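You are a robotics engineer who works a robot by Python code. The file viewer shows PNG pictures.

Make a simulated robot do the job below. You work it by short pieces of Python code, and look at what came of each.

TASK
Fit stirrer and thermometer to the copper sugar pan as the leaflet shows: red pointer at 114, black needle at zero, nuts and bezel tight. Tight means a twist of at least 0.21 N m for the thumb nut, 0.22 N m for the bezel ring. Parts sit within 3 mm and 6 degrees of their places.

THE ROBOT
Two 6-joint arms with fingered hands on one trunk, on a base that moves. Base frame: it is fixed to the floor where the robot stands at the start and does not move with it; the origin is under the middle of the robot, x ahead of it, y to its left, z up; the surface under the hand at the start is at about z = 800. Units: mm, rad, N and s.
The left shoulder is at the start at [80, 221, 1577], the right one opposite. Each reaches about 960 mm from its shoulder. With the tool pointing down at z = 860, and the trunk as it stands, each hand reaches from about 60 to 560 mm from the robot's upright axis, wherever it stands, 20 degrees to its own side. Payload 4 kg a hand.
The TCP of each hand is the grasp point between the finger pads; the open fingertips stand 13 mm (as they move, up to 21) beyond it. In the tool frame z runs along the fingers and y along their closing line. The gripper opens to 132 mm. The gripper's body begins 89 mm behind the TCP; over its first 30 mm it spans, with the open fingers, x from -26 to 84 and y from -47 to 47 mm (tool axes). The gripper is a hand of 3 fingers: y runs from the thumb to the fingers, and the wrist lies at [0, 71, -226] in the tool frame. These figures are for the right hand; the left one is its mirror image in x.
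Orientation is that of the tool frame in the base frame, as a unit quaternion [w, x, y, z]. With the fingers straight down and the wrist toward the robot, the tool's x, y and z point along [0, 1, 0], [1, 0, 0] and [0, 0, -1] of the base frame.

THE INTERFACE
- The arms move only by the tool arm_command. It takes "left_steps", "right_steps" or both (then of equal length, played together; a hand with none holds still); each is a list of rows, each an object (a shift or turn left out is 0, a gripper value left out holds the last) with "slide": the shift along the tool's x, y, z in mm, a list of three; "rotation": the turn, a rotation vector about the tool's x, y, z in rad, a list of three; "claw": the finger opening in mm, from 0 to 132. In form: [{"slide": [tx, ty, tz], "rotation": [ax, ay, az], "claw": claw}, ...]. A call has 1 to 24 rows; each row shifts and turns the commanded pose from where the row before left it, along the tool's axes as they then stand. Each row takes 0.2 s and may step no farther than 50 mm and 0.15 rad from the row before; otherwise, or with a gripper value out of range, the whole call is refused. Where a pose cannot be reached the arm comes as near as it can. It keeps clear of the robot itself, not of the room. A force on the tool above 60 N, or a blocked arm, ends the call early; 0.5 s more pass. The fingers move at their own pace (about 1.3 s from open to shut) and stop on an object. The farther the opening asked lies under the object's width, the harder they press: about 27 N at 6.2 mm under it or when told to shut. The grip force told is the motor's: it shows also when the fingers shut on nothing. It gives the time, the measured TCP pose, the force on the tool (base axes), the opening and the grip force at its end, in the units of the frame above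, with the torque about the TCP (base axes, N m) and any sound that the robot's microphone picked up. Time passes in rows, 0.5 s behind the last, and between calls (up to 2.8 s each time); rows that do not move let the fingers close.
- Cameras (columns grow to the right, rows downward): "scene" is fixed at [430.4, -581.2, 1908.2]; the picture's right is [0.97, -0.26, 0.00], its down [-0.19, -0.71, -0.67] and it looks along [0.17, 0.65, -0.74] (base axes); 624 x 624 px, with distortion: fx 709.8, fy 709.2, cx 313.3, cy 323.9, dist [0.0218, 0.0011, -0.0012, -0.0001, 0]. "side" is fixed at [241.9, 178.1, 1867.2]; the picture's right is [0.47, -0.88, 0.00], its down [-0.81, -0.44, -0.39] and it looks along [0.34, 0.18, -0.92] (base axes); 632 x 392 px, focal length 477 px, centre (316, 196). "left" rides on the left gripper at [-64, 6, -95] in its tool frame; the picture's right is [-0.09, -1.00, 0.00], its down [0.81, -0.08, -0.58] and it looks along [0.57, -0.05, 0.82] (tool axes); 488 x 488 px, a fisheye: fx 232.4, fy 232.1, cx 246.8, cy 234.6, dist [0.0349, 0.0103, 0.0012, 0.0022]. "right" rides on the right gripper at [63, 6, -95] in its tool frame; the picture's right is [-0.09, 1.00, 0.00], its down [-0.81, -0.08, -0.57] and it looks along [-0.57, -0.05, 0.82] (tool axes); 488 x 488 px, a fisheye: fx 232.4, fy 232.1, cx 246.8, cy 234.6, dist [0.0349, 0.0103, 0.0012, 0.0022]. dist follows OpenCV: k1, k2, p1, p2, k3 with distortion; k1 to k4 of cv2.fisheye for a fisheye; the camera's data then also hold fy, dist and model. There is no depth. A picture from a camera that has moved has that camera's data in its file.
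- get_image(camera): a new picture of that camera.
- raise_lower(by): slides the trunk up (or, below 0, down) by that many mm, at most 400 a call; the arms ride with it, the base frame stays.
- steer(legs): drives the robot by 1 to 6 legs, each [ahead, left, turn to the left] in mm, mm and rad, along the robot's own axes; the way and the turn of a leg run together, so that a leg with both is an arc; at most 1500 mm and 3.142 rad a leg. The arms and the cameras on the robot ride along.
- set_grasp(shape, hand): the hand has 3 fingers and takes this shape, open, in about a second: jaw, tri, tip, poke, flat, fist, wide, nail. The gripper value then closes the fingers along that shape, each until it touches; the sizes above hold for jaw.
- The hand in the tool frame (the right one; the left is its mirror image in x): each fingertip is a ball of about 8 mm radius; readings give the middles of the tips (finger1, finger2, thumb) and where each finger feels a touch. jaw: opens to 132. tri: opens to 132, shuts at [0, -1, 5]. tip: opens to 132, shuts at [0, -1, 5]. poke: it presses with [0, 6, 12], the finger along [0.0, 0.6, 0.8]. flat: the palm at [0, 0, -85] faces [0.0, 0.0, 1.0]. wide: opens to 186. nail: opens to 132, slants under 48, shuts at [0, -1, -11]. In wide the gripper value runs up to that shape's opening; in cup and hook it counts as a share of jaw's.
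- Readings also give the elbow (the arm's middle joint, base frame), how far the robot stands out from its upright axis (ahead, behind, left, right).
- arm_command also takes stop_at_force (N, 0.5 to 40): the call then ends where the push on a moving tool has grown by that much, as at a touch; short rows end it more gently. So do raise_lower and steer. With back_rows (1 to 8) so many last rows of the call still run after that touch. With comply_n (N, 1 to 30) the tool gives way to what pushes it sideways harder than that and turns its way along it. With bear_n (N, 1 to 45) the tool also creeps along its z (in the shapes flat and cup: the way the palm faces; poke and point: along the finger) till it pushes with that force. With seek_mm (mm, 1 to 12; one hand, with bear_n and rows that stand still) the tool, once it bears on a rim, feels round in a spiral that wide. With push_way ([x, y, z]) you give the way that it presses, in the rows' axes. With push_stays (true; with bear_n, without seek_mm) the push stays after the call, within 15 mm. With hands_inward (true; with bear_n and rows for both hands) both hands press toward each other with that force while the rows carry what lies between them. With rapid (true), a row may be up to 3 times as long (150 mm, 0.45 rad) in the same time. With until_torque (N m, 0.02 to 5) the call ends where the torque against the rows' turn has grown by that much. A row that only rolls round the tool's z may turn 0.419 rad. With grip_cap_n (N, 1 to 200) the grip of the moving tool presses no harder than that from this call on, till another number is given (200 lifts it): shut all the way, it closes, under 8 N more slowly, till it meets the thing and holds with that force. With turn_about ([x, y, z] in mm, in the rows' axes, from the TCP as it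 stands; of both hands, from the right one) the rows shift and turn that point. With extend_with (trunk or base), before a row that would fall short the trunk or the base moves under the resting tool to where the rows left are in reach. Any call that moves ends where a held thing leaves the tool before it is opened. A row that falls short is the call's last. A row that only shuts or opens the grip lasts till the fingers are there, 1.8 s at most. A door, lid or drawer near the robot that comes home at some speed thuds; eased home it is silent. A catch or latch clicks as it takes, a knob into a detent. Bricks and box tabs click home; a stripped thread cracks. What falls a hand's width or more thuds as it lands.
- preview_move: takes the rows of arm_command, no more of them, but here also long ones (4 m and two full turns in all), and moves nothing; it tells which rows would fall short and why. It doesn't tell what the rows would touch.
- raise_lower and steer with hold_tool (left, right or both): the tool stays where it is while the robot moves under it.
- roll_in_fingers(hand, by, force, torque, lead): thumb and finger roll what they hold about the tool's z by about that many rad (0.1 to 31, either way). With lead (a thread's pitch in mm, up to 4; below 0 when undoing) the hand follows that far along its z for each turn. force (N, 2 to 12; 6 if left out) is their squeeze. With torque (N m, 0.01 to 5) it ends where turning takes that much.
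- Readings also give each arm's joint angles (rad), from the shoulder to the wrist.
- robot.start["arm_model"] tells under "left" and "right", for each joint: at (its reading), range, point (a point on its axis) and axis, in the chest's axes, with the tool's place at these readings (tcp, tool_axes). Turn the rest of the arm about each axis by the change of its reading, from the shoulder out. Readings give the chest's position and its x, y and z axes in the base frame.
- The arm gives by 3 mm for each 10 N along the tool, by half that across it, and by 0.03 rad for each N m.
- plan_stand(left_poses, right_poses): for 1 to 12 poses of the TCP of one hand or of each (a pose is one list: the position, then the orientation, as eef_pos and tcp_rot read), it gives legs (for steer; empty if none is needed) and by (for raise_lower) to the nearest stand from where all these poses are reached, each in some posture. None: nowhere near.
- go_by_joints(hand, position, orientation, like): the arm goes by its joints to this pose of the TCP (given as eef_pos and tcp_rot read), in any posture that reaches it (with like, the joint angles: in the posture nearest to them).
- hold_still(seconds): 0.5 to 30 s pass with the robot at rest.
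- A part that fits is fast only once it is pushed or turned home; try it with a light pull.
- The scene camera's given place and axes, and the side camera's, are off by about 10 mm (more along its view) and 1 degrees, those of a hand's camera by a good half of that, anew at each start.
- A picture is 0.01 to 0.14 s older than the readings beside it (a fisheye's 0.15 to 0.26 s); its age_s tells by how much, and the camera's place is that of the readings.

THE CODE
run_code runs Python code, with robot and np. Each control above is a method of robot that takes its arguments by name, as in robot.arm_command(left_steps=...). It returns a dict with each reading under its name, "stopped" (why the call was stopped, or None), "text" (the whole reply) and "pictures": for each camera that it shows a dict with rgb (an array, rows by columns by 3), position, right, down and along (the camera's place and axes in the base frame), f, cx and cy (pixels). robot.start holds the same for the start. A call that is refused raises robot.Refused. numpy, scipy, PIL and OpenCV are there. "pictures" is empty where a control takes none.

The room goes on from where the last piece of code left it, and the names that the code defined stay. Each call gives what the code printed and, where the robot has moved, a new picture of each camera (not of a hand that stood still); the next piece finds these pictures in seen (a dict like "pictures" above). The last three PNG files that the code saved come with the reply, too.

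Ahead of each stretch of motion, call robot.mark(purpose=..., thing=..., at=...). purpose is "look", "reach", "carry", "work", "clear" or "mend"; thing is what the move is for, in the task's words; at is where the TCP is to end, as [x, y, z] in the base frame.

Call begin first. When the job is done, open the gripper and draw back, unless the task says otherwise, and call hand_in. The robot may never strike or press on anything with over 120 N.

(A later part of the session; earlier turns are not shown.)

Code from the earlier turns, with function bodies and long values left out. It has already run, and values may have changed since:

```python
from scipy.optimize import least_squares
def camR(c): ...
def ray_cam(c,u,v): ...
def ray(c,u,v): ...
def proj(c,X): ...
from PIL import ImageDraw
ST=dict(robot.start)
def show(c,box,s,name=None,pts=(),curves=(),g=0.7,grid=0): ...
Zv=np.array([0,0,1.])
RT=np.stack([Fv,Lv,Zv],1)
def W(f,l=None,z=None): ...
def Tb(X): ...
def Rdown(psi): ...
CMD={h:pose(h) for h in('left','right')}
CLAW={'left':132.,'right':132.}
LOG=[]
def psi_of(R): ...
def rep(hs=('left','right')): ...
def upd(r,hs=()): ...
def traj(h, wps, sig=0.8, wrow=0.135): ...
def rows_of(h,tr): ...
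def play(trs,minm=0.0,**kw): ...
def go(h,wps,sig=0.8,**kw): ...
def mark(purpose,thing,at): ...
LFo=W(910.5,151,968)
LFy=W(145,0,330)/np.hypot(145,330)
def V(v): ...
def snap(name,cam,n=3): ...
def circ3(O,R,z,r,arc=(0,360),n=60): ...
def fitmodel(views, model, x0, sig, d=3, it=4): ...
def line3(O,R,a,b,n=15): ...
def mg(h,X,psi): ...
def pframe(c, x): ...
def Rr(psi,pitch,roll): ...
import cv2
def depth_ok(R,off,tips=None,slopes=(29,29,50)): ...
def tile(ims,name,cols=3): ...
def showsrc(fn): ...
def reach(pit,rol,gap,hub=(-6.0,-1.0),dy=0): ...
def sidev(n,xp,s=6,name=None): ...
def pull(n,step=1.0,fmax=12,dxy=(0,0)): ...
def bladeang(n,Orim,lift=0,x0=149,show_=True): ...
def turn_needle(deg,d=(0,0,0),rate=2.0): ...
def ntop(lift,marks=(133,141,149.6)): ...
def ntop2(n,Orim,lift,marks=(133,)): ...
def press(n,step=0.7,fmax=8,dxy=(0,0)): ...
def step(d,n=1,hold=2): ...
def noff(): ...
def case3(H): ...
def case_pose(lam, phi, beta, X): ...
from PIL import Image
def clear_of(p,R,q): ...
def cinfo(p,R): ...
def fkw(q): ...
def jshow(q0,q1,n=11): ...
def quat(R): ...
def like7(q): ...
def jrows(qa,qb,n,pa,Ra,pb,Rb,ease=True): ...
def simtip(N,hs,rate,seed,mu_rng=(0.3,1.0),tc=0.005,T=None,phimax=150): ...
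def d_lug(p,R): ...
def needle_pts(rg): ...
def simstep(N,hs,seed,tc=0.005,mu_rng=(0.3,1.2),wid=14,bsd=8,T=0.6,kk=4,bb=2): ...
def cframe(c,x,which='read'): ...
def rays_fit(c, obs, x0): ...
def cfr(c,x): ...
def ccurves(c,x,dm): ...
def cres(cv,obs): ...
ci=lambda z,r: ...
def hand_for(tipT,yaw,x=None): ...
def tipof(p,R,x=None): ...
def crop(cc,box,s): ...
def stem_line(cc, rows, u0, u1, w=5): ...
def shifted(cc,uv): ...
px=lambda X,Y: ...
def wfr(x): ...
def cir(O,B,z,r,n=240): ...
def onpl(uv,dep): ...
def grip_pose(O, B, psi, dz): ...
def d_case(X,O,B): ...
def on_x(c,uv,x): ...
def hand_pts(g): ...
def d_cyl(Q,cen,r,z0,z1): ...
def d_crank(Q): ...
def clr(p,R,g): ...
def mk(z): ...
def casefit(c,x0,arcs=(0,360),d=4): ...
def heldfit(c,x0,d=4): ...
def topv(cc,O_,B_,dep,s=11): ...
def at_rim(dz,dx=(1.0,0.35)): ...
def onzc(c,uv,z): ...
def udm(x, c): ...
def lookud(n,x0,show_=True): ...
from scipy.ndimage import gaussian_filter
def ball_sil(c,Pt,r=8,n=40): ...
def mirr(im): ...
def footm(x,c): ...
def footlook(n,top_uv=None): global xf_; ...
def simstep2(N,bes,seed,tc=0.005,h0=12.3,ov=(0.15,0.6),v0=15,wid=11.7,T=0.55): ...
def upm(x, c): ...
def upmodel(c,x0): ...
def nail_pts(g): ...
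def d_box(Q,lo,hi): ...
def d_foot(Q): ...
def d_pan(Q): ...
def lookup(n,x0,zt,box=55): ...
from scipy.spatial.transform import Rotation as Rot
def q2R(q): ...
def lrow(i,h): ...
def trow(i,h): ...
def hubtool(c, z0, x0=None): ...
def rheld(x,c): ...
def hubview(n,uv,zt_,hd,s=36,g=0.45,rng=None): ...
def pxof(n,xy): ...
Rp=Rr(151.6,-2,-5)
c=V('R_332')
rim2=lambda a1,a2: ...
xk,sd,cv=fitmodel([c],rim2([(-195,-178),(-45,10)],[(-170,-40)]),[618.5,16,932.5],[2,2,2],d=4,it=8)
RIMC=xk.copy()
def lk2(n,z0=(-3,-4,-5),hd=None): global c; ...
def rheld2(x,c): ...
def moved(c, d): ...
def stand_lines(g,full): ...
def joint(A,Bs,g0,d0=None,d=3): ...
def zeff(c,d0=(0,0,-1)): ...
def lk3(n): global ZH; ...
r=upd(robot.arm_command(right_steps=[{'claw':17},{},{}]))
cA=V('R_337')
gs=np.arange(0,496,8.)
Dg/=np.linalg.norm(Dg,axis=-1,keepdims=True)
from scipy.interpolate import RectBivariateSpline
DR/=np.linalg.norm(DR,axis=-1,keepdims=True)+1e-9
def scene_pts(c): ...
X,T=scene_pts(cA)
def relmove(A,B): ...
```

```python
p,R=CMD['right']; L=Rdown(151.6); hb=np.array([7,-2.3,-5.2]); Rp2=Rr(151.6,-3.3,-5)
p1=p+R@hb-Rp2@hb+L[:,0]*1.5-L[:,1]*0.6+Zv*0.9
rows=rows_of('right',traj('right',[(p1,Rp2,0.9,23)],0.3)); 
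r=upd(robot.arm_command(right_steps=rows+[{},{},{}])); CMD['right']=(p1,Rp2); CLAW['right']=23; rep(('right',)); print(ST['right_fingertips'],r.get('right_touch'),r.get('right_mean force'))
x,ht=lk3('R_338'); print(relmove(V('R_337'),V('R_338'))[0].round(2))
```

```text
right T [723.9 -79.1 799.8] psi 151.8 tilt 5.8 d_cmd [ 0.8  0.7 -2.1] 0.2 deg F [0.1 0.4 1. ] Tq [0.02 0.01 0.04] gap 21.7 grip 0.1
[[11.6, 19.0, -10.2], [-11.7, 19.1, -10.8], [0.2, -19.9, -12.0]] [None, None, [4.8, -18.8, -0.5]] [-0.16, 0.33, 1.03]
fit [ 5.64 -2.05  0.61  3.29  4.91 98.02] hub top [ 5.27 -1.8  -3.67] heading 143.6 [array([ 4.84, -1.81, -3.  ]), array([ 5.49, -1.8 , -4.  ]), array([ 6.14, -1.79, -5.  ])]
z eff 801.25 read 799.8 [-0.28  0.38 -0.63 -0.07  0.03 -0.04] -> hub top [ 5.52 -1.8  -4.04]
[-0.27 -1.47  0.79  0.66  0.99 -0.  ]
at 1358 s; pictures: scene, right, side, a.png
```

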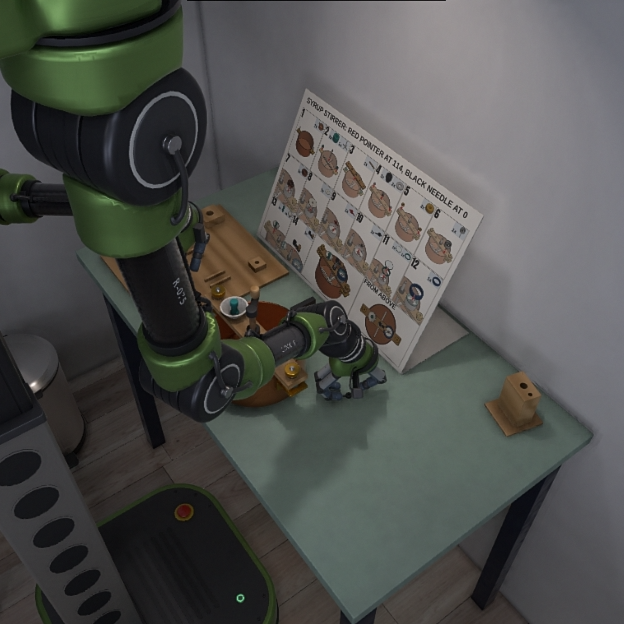

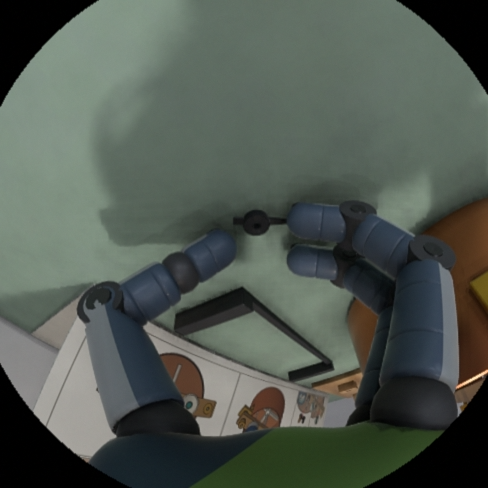

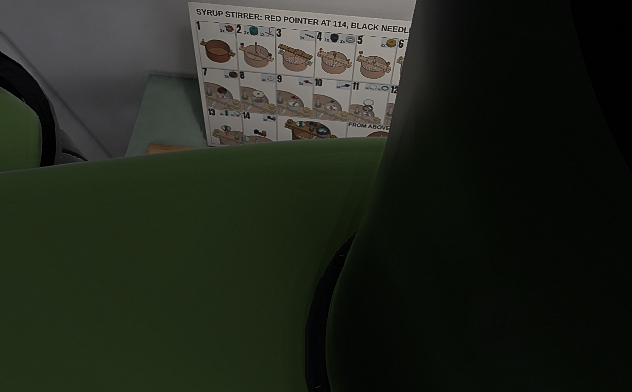

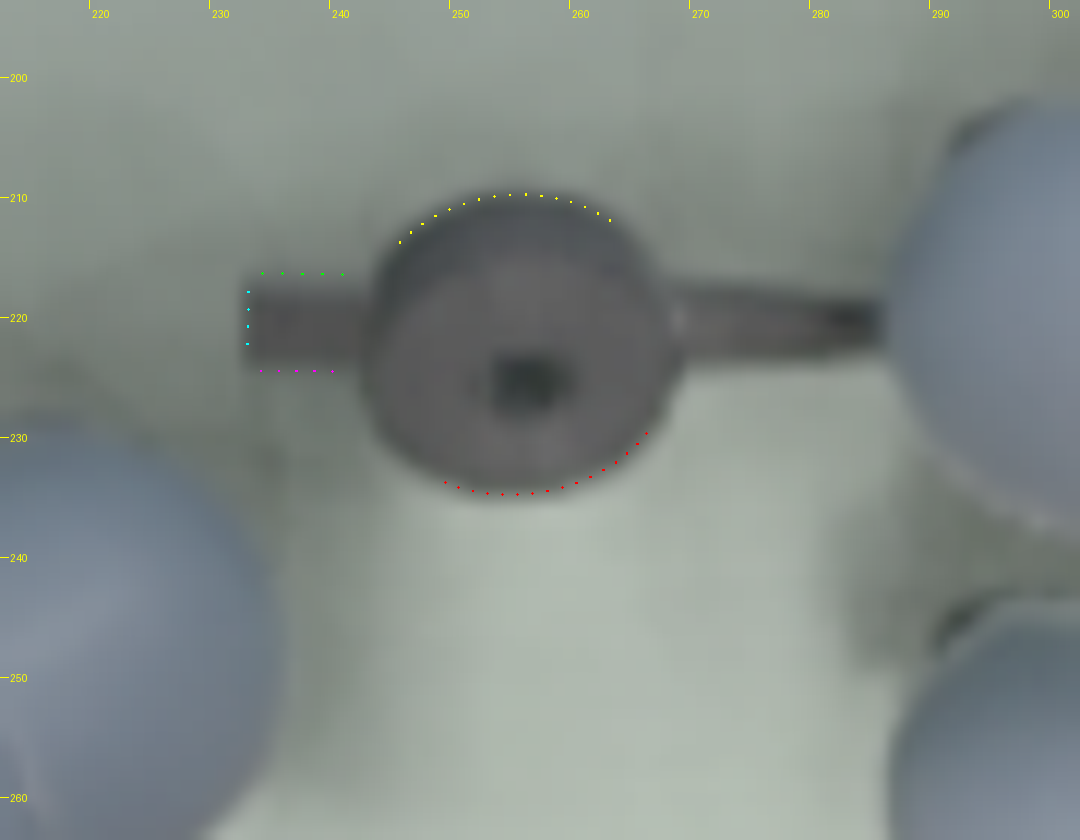

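```python
r=upd(robot.arm_command(right_steps=[{'claw':0},{}],grip_cap_n=3.5)); CLAW['right']=0; rep(('right',)); print(ST['right_fingertips'],r.get('right_touch'),r.get('right_mean force'))
def rheld3(x,c):
    O,R=pframe(c,x); H=4.3; r=5.95; b=x[5]
    return [circ3(O,R,-H,r,[(140-b,178-b)],n=60),circ3(O,R,0,r,[(-50-b,42-b)],n=60),line3(O,R,(-10.75,-1.3,-.3),(-10.75,1.3,-.3),4),line3(O,R,(-10.2,2.0,-1.2),(-7.3,2.0,-1.2),5),line3(O,R,(-10.2,-2.0,0),(-7,-2.0,0),5),circ3(O,R,-H,1.7,n=14)]
def lkh(n,x0,prev=None,sig=(1,1,.05,1.5,3,8)):
    global c
    c=snap(n,'right',20); xh,sd,cv=fitmodel([c],rheld3,x0,sig,d=2,it=8); print(n,'held',xh.round(2),sd.round(2))
    ims=[show(V(k),(226,198,278,243),12,g=0.45,grid=10) for k in (prev or [])]+[show(c,(226,198,278,243),12,g=0.45,grid=10),show(c,(226,198,278,243),12,g=0.45,curves=cv[0])]
    tile(ims[-3:],'a.png'); return xh
xh=lkh('R_339',[6.3,-1.8,-0.35,3.3,5,98],['R_338'])
```

```text
right T [724.2 -79.7 799.5] psi 151.8 tilt 5.8 d_cmd [ 1.1  0.1 -2.4] 0.2 deg F [0.1 0.4 0. ] Tq [ 0.02 -0.02  0.01] gap 0.3 grip 3.6
[[12.4, 9.1, -9.4], [-11.4, 7.5, -12.3], [1.0, -10.6, -12.1]] [[8.0, 4.1, -2.6], None, [3.8, -7.2, -3.0]] [0.2, -0.16, 0.55]
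R_339 held [ 6.12 -1.93 -0.36  3.92  3.55 96.56] [0.12 0.12 0.05 1.34 1.83 1.33]
at 1359 s; pictures: scene, right, side, a.png
```

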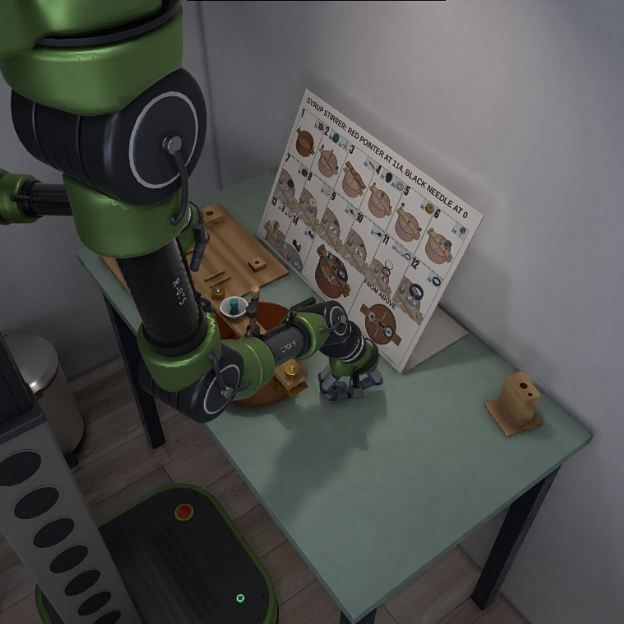

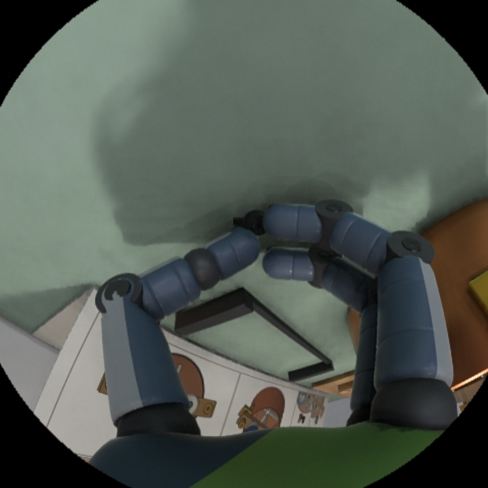

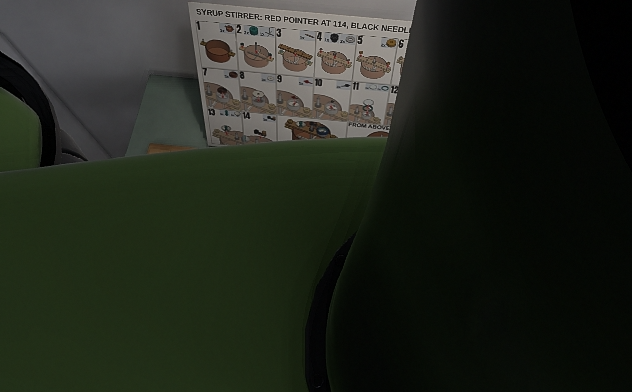

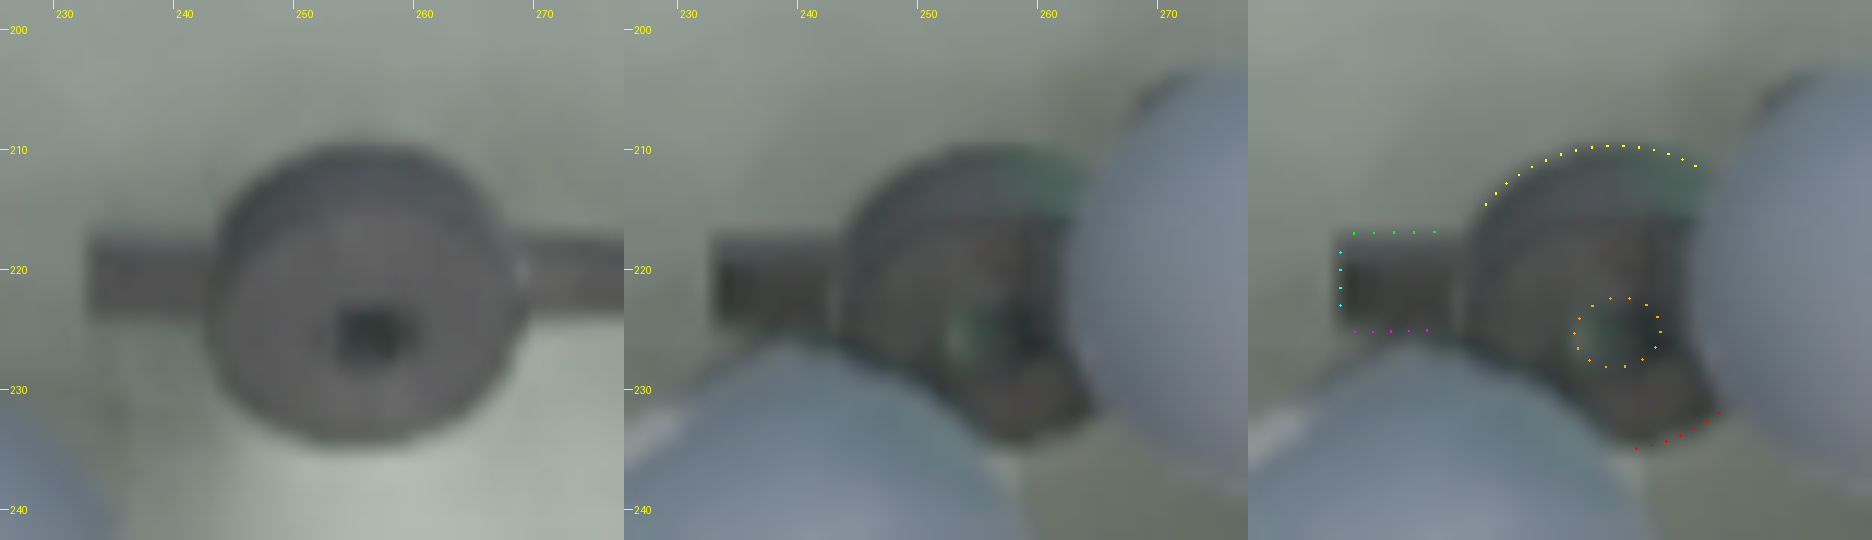

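```python
p,R=CMD['right']
r=go('right',[(p+Zv*6,R,3,0)],sig=0.5); print(ST['right_fingertips'],r.get('right_touch'))
xh1=lkh('R_340',xh,['R_339'])
r=upd(robot.hold_still(seconds=3.5)); print(ST['right_fingertips'],r.get('right_touch'),r['clock'])
xh2=lkh('R_341',xh,['R_340'])
```

```text
right T [723.6 -79.2 807.2] psi 151.8 tilt 5.9 d_cmd [ 0.5  0.6 -0.7] 0.3 deg F [ 0.1  0.4 -0.3] Tq [0.01 0.02 0.01] gap 0.0 grip 3.6
[[11.6, 7.6, -9.8], [-11.9, 5.3, -11.6], [-0.8, -8.5, -12.0]] [[8.1, 3.9, -2.9], None, [4.3, -7.1, -1.7]]
R_340 held [ 6.38 -1.4  -0.36  4.1   1.7  98.43] [0.12 0.1  0.05 1.34 1.86 1.21]
[[12.5, 8.9, -9.5], [-11.9, 5.3, -11.6], [-0.8, -8.5, -12.0]] [[9.1, 4.7, -3.3], None, [4.4, -6.1, -2.5]] 1363.8
R_341 held [ 6.37 -1.39 -0.36  4.1   1.74 98.34] [0.12 0.1  0.05 1.33 1.86 1.31]
at 1364 s; pictures: scene, right, side, a.png
```

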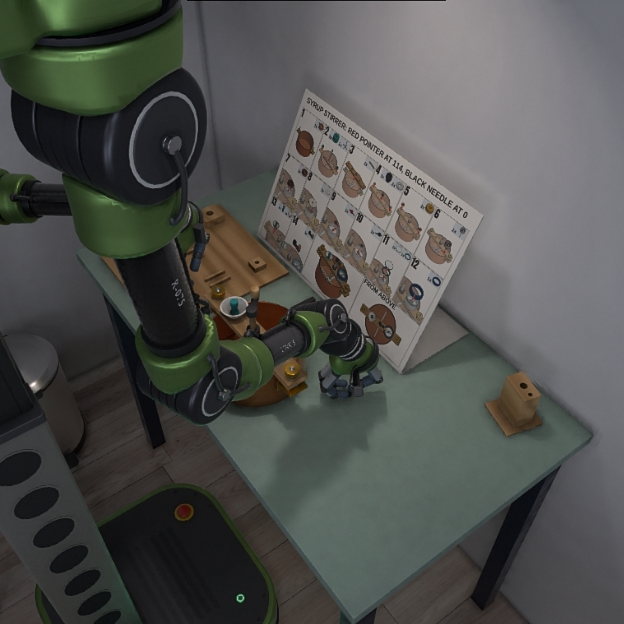

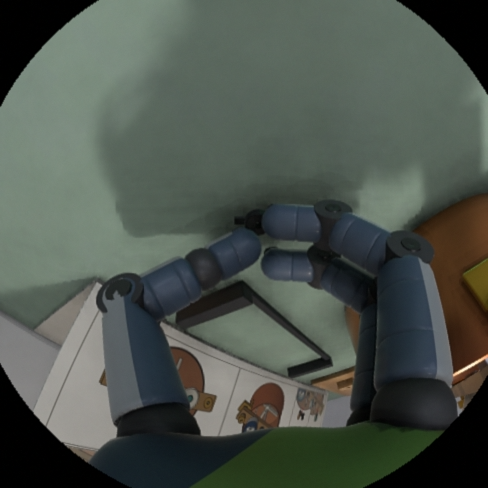

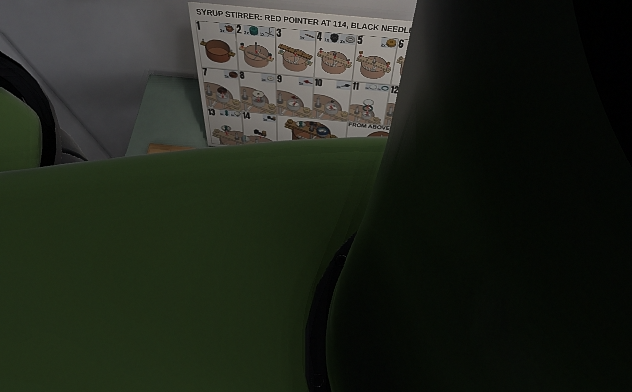

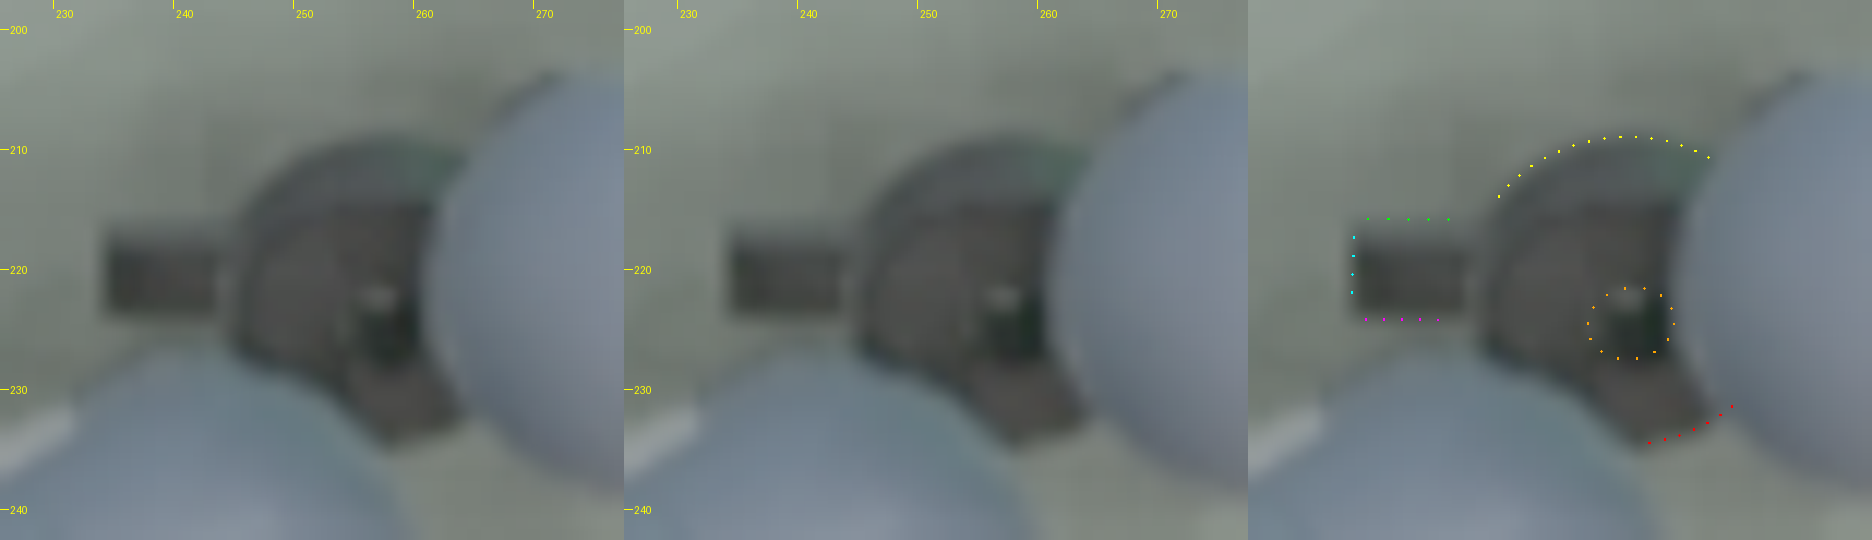

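```python
print(LOG[550]['stopped'])
p,R=CMD['right']; Rc1=Rr(142.5,-4,-4)
mark('mend','black needle',W(716,-66,948))
r=go('right',[(W(722,-77,850),Rr(149,-3.5,-5),10,0),(W(716,-66,948),Rc1,11,0)],sig=1.5); print(ST['right_fingertips'],r.get('right_touch'),r.get('heard'))
xh3=lkh('R_342',xh2,['R_341'])
```

```text
stopped in row 2 (left hand): the held thing left the tool; the commanded pose is now the measured one
right T [716.1 -65.1 947. ] psi 142.8 tilt 5.8 d_cmd [ 0.1  0.9 -1. ] 0.2 deg F [ 0.3  0.4 -0.1] Tq [0.   0.   0.01] gap 0.0 grip 3.6
[[12.0, 7.4, -9.8], [-11.9, 5.3, -11.6], [-0.8, -8.5, -12.0]] [[9.7, 3.3, -2.9], None, [5.0, -5.4, -2.8]] None
R_342 held [ 6.93 -0.91 -0.36  2.48  2.31 90.66] [0.12 0.11 0.05 1.32 1.95 1.36]
at 1368 s; pictures: scene, right, side, a.png
```

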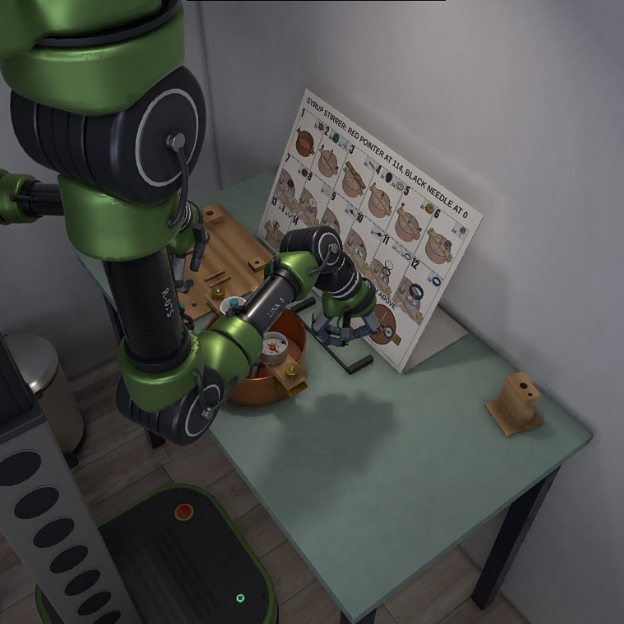

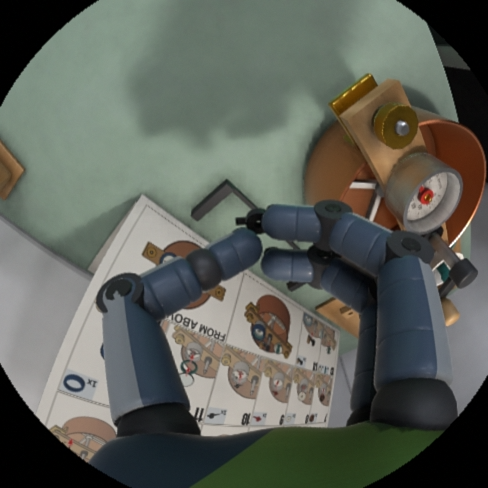

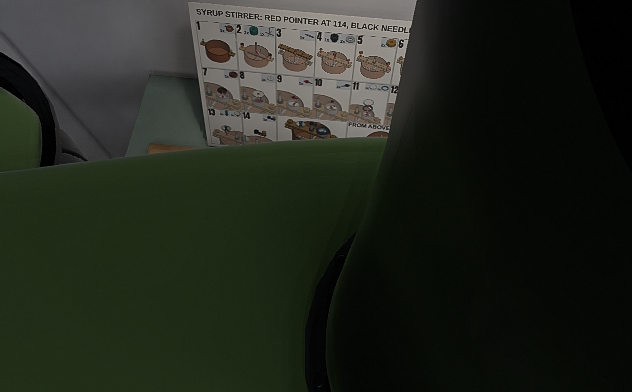

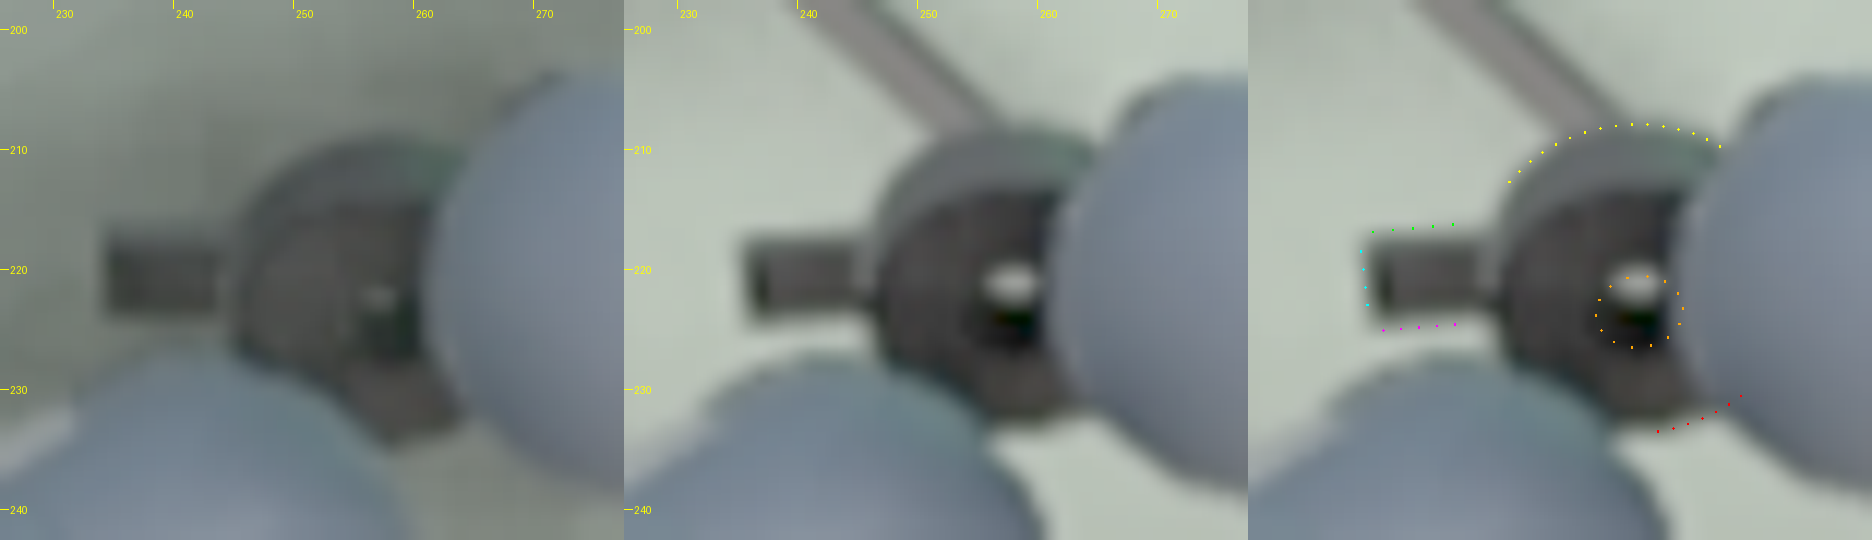

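```python
p,R=CMD['right']
r=go('right',[(W(690,-44,947),Rr(139,-4,-4),8,0)],sig=1.3); print(ST['right_fingertips'],r.get('right_touch'),r.get('heard'))
xh4=lkh('R_343',xh3,['R_342'])
```

```text
right T [690.1 -43.2 946. ] psi 139.4 tilt 5.5 d_cmd [ 0.1  0.8 -1. ] 0.3 deg F [ 0.1  0.4 -0.1] Tq [-0.01  0.04  0.03] gap 0.0 grip 3.6
[[12.0, 7.4, -9.8], [-11.9, 5.3, -11.6], [-0.8, -8.5, -12.0]] [[9.9, 4.5, -3.0], None, [4.9, -5.4, -1.2]] None
R_343 held [ 6.92 -0.93 -0.35  0.81  1.45 91.21] [0.12 0.1  0.05 1.27 1.93 1.39]
at 1370 s; pictures: scene, right, side, a.png
```

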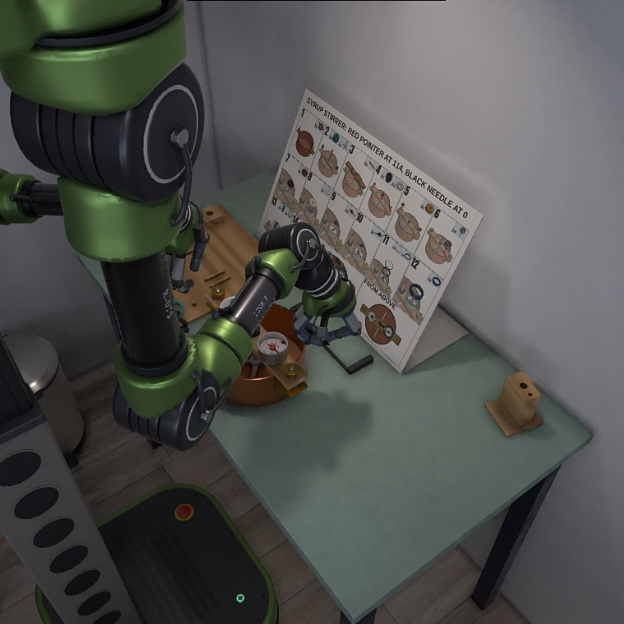

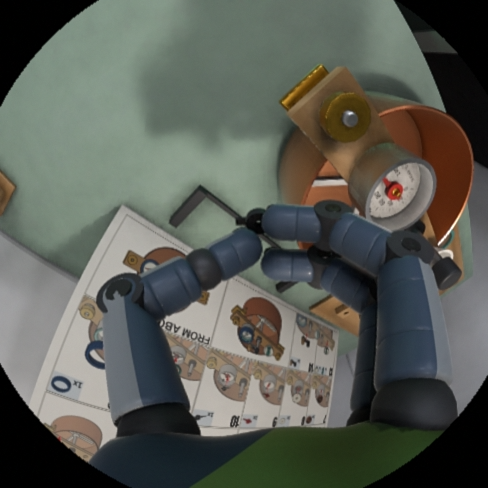

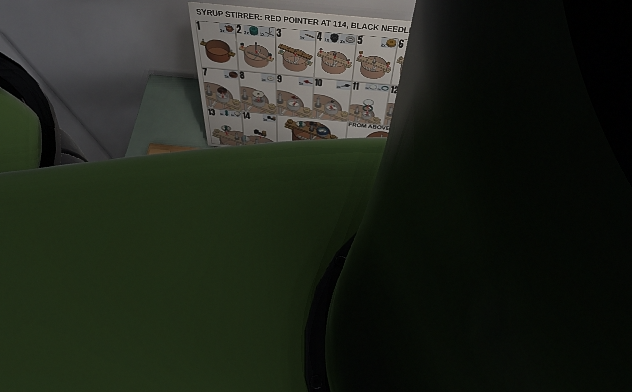

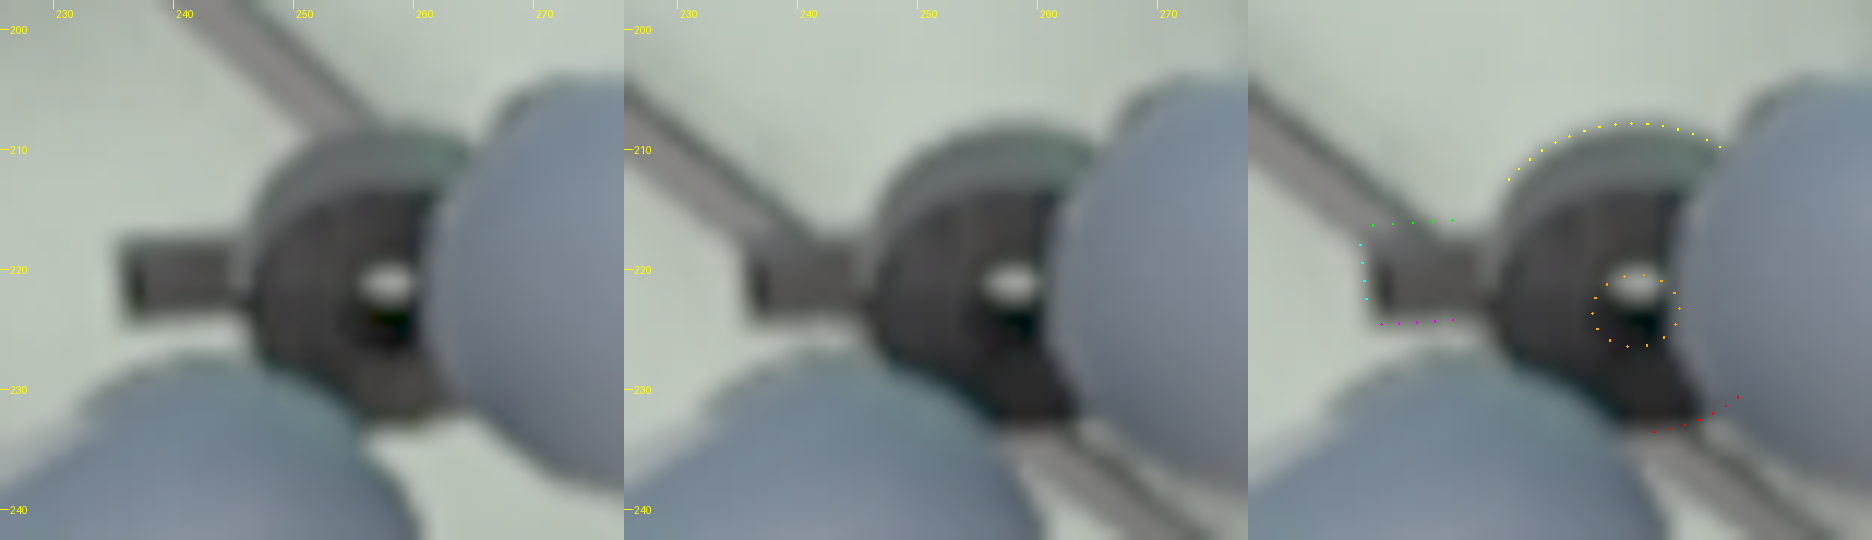

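```python
def rheld4(x,c):
    O,R=pframe(c,x); H=4.3; r=x[6]; b=x[5]
    return [circ3(O,R,-H,r,[(150-b,185-b)],n=72),circ3(O,R,0,r,[(-58-b,35-b)],n=72),circ3(O,R,-H,r,[(-100-b,15-b)],n=72),line3(O,R,(-10.6,-1.2,-.6),(-10.6,1.2,-.6),4),line3(O,R,(-10.2,1.8,-1.2),(-7.3,1.8,-1.2),5),line3(O,R,(-10.2,-1.8,0),(-7,-1.8,0),5)]
ims=[]
for n,x0 in [('R_338',[6.0,-2.0,0.05,3.3,5,98,6]),('R_339',[6.1,-1.9,-.35,3.3,5,97,6]),('R_341',[6.4,-1.4,-.35,2,3,98,6]),('R_342',[6.9,-.9,-.35,0,2,92,6]),('R_343',[6.9,-.9,-.35,0,2,92,6])]:
    cc=V(n); x,sd,cv=fitmodel([cc],rheld4,x0,[1,1,.02,12,12,12,.2],d=1.6,it=8); print(n,x.round(2),sd.round(2))
    f=cc['f32'][203:239,231:271]; a=np.clip((f/np.percentile(f[8:26,16:28],90)/1.6)**0.6*255,0,255).astype(np.uint8); cc2=dict(cc); cc2['rgb']=np.clip(cc['f32']/np.percentile(f[8:26,16:28],90)/2.2*255,0,255).astype(np.uint8)
    ims.append(show(cc2,(231,203,271,239),16,g=0.7,curves=cv[0]))
ims.append(show(cc2,(231,203,271,239),16,g=0.7))
tile(ims,'a.png')
```

```text
R_338 [  5.97  -2.3    0.05   6.77   6.7  100.42   6.17] [0.1  0.16 0.02 1.94 1.33 1.81 0.08]
R_339 [ 6.2  -2.05 -0.35  6.95  6.86 99.92  6.11] [0.11 0.21 0.02 2.58 1.53 2.26 0.09]
R_341 [ 6.35 -1.48 -0.35  6.32  3.93 98.42  6.07] [0.1  0.18 0.02 2.32 1.41 2.12 0.08]
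R_342 [ 7.08 -0.71 -0.35  0.99  3.55 89.43  5.87] [0.09 0.11 0.02 1.51 1.24 1.41 0.07]
R_343 [ 7.   -0.77 -0.35  0.95  3.37 90.55  5.92] [0.09 0.1  0.02 1.46 1.21 1.42 0.07]
at 1370 s; pictures: a.png
```

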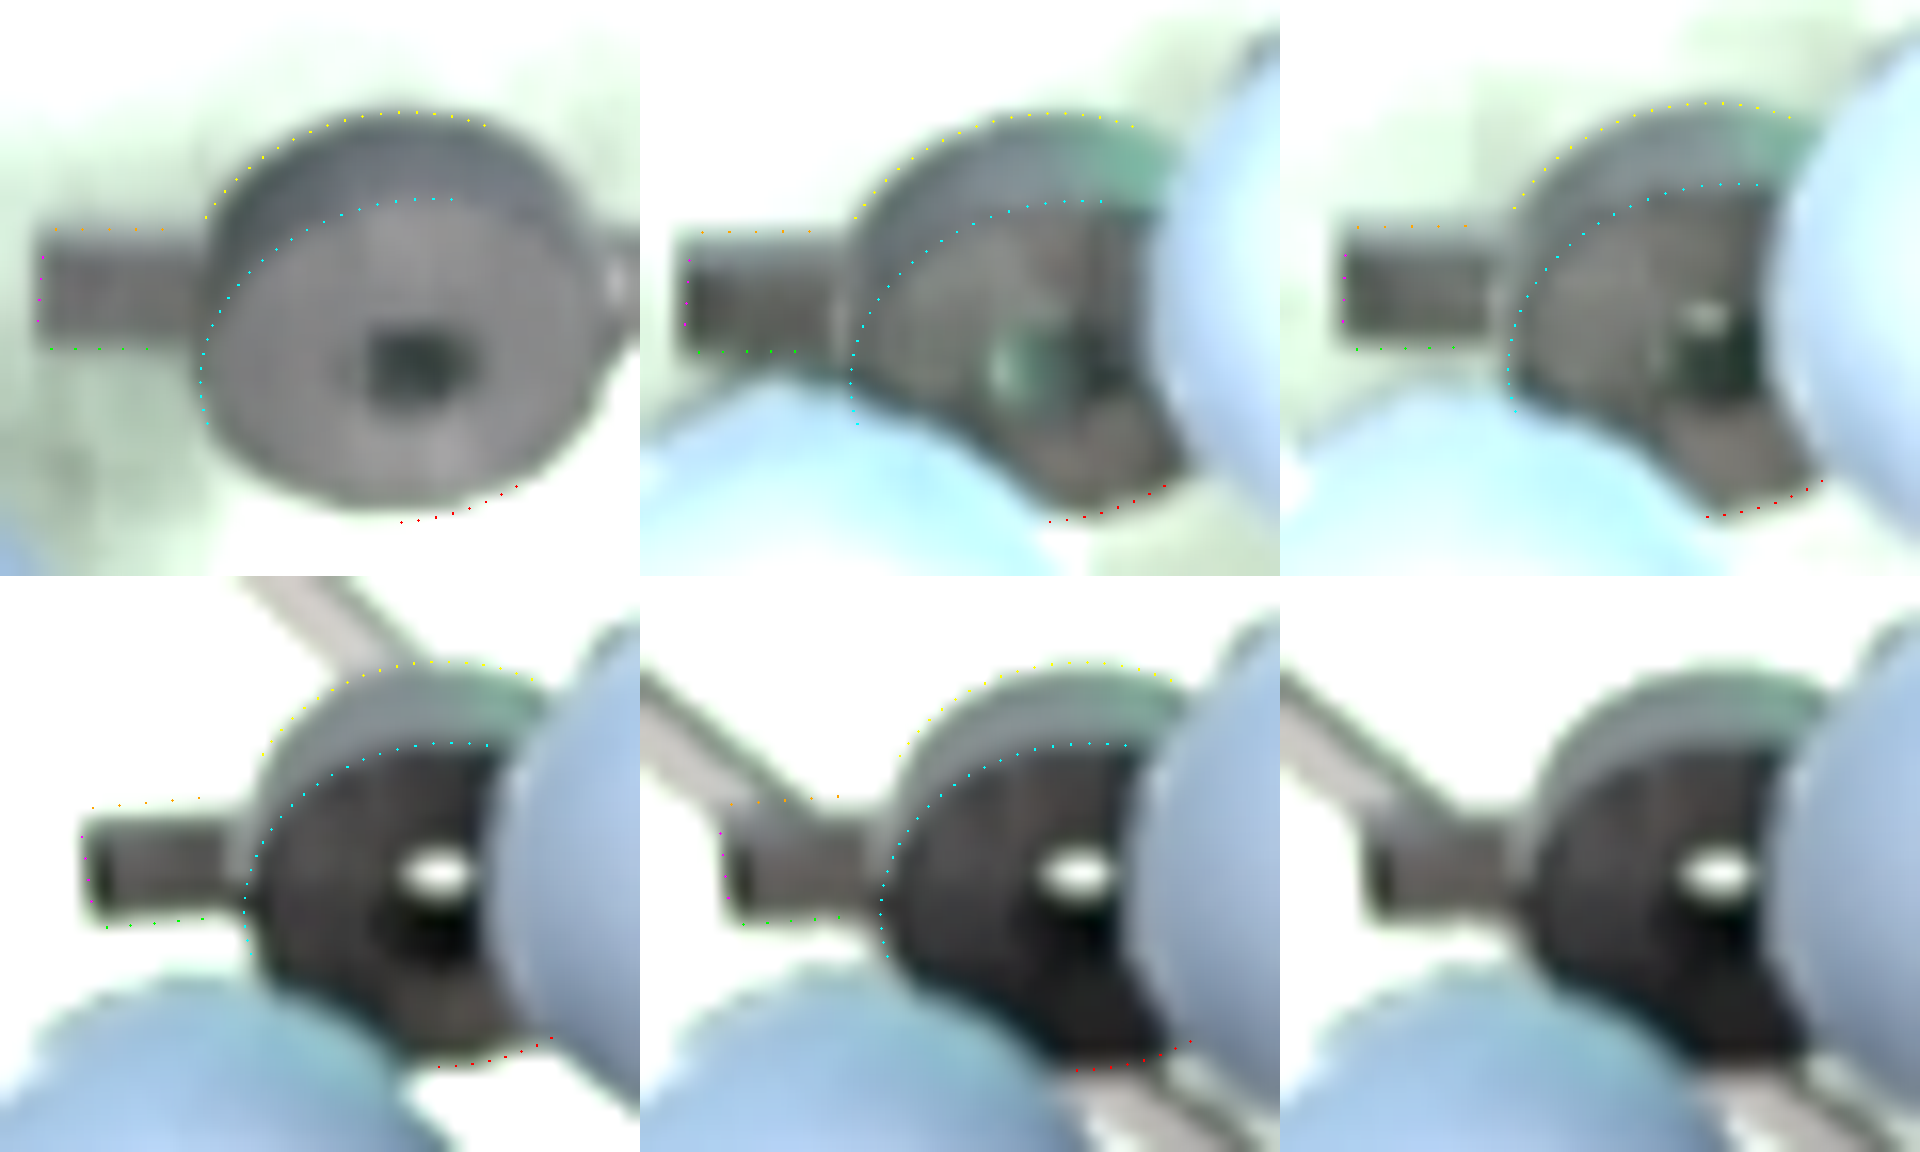

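```python
XH=np.array([6.8,-0.8,0.1,-2.0,2.0,89.5]); tips=[[12.1,7.4,-10.3],[-11.9,5.3,-11.6],[-0.2,-8.5,-12.2]]
for pit,rol in[(0,0),(0,-4),(-2,-4),(-2,-6),(-4,-4),(-4,-6),(-3,-8),(-5,-8),(-7.5,-9.5)]:
    R_=Rr(134,pit,rol); Rn=pframe(dict(tool=(W(0,0,0),R_)),XH)[1]
    print(pit,rol,depth_ok(R_,XH[:3],tips),'needle tilt %.1f heading %.1f'%(np.degrees(np.arccos(-Rn[2,2])),np.degrees(np.arctan2(*Tb(Rn[:,0])[[1,0]]))),'margin %.2f'%mg('right',(618,22,926),R_)[0])
print('check with the first threading', depth_ok(Rr(35,-3.9,5.8),np.array([-7,-2.3,0]),[[-12.8,10,-10],[12.1,6.3,-11.4],[0,-9.6,-13]]))
R_=Rr(134,-3,-6); pt=W(RIMC+[0,0,-6])-R_@XH[:3]; Q=(pt+nail_pts(0)@R_.T)@RT; print('crank',d_crank(Q).min(), Q[d_crank(Q).argmin()]); Q=(pt+nail_pts(12)@R_.T)@RT; print('crank open 12',d_crank(Q).min()); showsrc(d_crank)
```

```text
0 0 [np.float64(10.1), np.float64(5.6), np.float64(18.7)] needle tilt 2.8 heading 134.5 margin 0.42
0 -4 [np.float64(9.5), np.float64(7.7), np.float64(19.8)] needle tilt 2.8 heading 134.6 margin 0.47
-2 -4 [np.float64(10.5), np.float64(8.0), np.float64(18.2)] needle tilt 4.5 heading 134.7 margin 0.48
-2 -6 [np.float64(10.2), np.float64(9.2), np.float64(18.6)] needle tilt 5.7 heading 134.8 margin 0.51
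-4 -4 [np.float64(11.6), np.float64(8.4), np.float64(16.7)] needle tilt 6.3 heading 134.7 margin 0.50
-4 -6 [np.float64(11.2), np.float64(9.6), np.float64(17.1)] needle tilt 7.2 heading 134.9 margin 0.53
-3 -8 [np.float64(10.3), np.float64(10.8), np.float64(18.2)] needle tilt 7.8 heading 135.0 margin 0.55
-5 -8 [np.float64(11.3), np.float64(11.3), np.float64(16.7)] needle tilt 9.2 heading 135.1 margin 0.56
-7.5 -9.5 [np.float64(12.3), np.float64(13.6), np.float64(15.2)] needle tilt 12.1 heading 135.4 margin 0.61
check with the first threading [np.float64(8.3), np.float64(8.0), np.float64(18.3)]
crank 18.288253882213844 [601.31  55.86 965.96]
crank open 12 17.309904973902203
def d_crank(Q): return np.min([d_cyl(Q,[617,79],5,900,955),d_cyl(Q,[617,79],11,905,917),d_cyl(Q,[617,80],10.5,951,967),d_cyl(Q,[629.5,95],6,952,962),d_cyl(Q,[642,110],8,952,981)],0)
at 1370 s; pictures: none, as the robot has not moved
```

```python
Rh=Rr(133.5,-1.5,-4.5); ph_=W(RIMC+[0,0,7])-Rh@XH[:3]
tr=traj('right',[(ph_+Zv*6+W(12,-11,0),Rh,8,0),(ph_,Rh,5,0)],1.3)
print([round(float(d_crank((e[0]+nail_pts(0)@e[1].T)@RT).min()),0) for e in tr],[round(float(e[0][2]),0) for e in tr])
mark('mend','black needle',ph_)
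r=play({'right':tr}); print(ST['right_fingertips'],r.get('right_touch'),r.get('heard'))
def lks(n,nf=24,arcs=([(-205,-192),(-75,-25)],[(-200,-80)])):
    global c,xk,xh
    c=snap(n,'right',nf); p,R=c['tool']; L=Rdown(psi_of(R))
    xk,sd,cv=fitmodel([c],rim2(*arcs),RIMC,[2,2,2],d=4,it=8)
    xh,sdh,cvh=fitmodel([c],rheld4,[7.05,-.75,-.35,1,3.4,90,5.9],[1,1,.02,2,2,4,.05],d=1.6,it=8)
    hb=xh[:3]+[-0.28,-0.05,0.45]; tip=W(xk)-Zv*4.6; dv=(p+R@hb-tip)@L
    print('rim',xk.round(2),sd.round(2),'held',xh.round(2)); print('hub bottom - tip, level tool axes (z down)',dv.round(2))
    ex=[proj(c,circ3(tip,RT,0,1.5,n=16)[0]),proj(c,circ3(W(xk),RT,-8.9,6.05,n=30)[0])]; uv=np.ravel(proj(c,W(xk)))
    show(c,(uv[0]-62,uv[1]-58,uv[0]+62,uv[1]+45),11,'a.png',g=0.5,curves=cv[0]+ex+cvh[0],grid=10); return dv
dv=lks('R_344')
```

```text
[90.0, 88.0, 83.0, 77.0, 69.0, 62.0, 56.0, 49.0, 43.0, 37.0, 31.0, 27.0, 24.0, 21.0, 19.0, 19.0, 18.0] [947.0, 947.0, 947.0, 947.0, 947.0, 946.0, 946.0, 946.0, 946.0, 946.0, 945.0, 944.0, 943.0, 942.0, 941.0, 940.0, 940.0]
right T [624.5  21.1 936.7] psi 133.9 tilt 4.4 d_cmd [ 0.6  0.2 -3.1] 0.5 deg F [0.3 0.3 0. ] Tq [-0.02 -0.01  0.03] gap 0.0 grip 3.1
[[12.0, 7.4, -9.8], [-11.9, 5.3, -11.6], [-0.8, -8.5, -12.0]] [[10.8, 4.6, -3.0], None, [4.2, -6.2, -1.8]] None
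rim [618.48  16.13 934.38] [0.15 0.09 0.37] held [ 7.05 -0.74 -0.35  1.01  2.91 89.28  5.94]
hub bottom - tip, level tool axes (z down) [-0.46 -1.04 -9.33]
at 1374 s; pictures: scene, right, side, a.png
```

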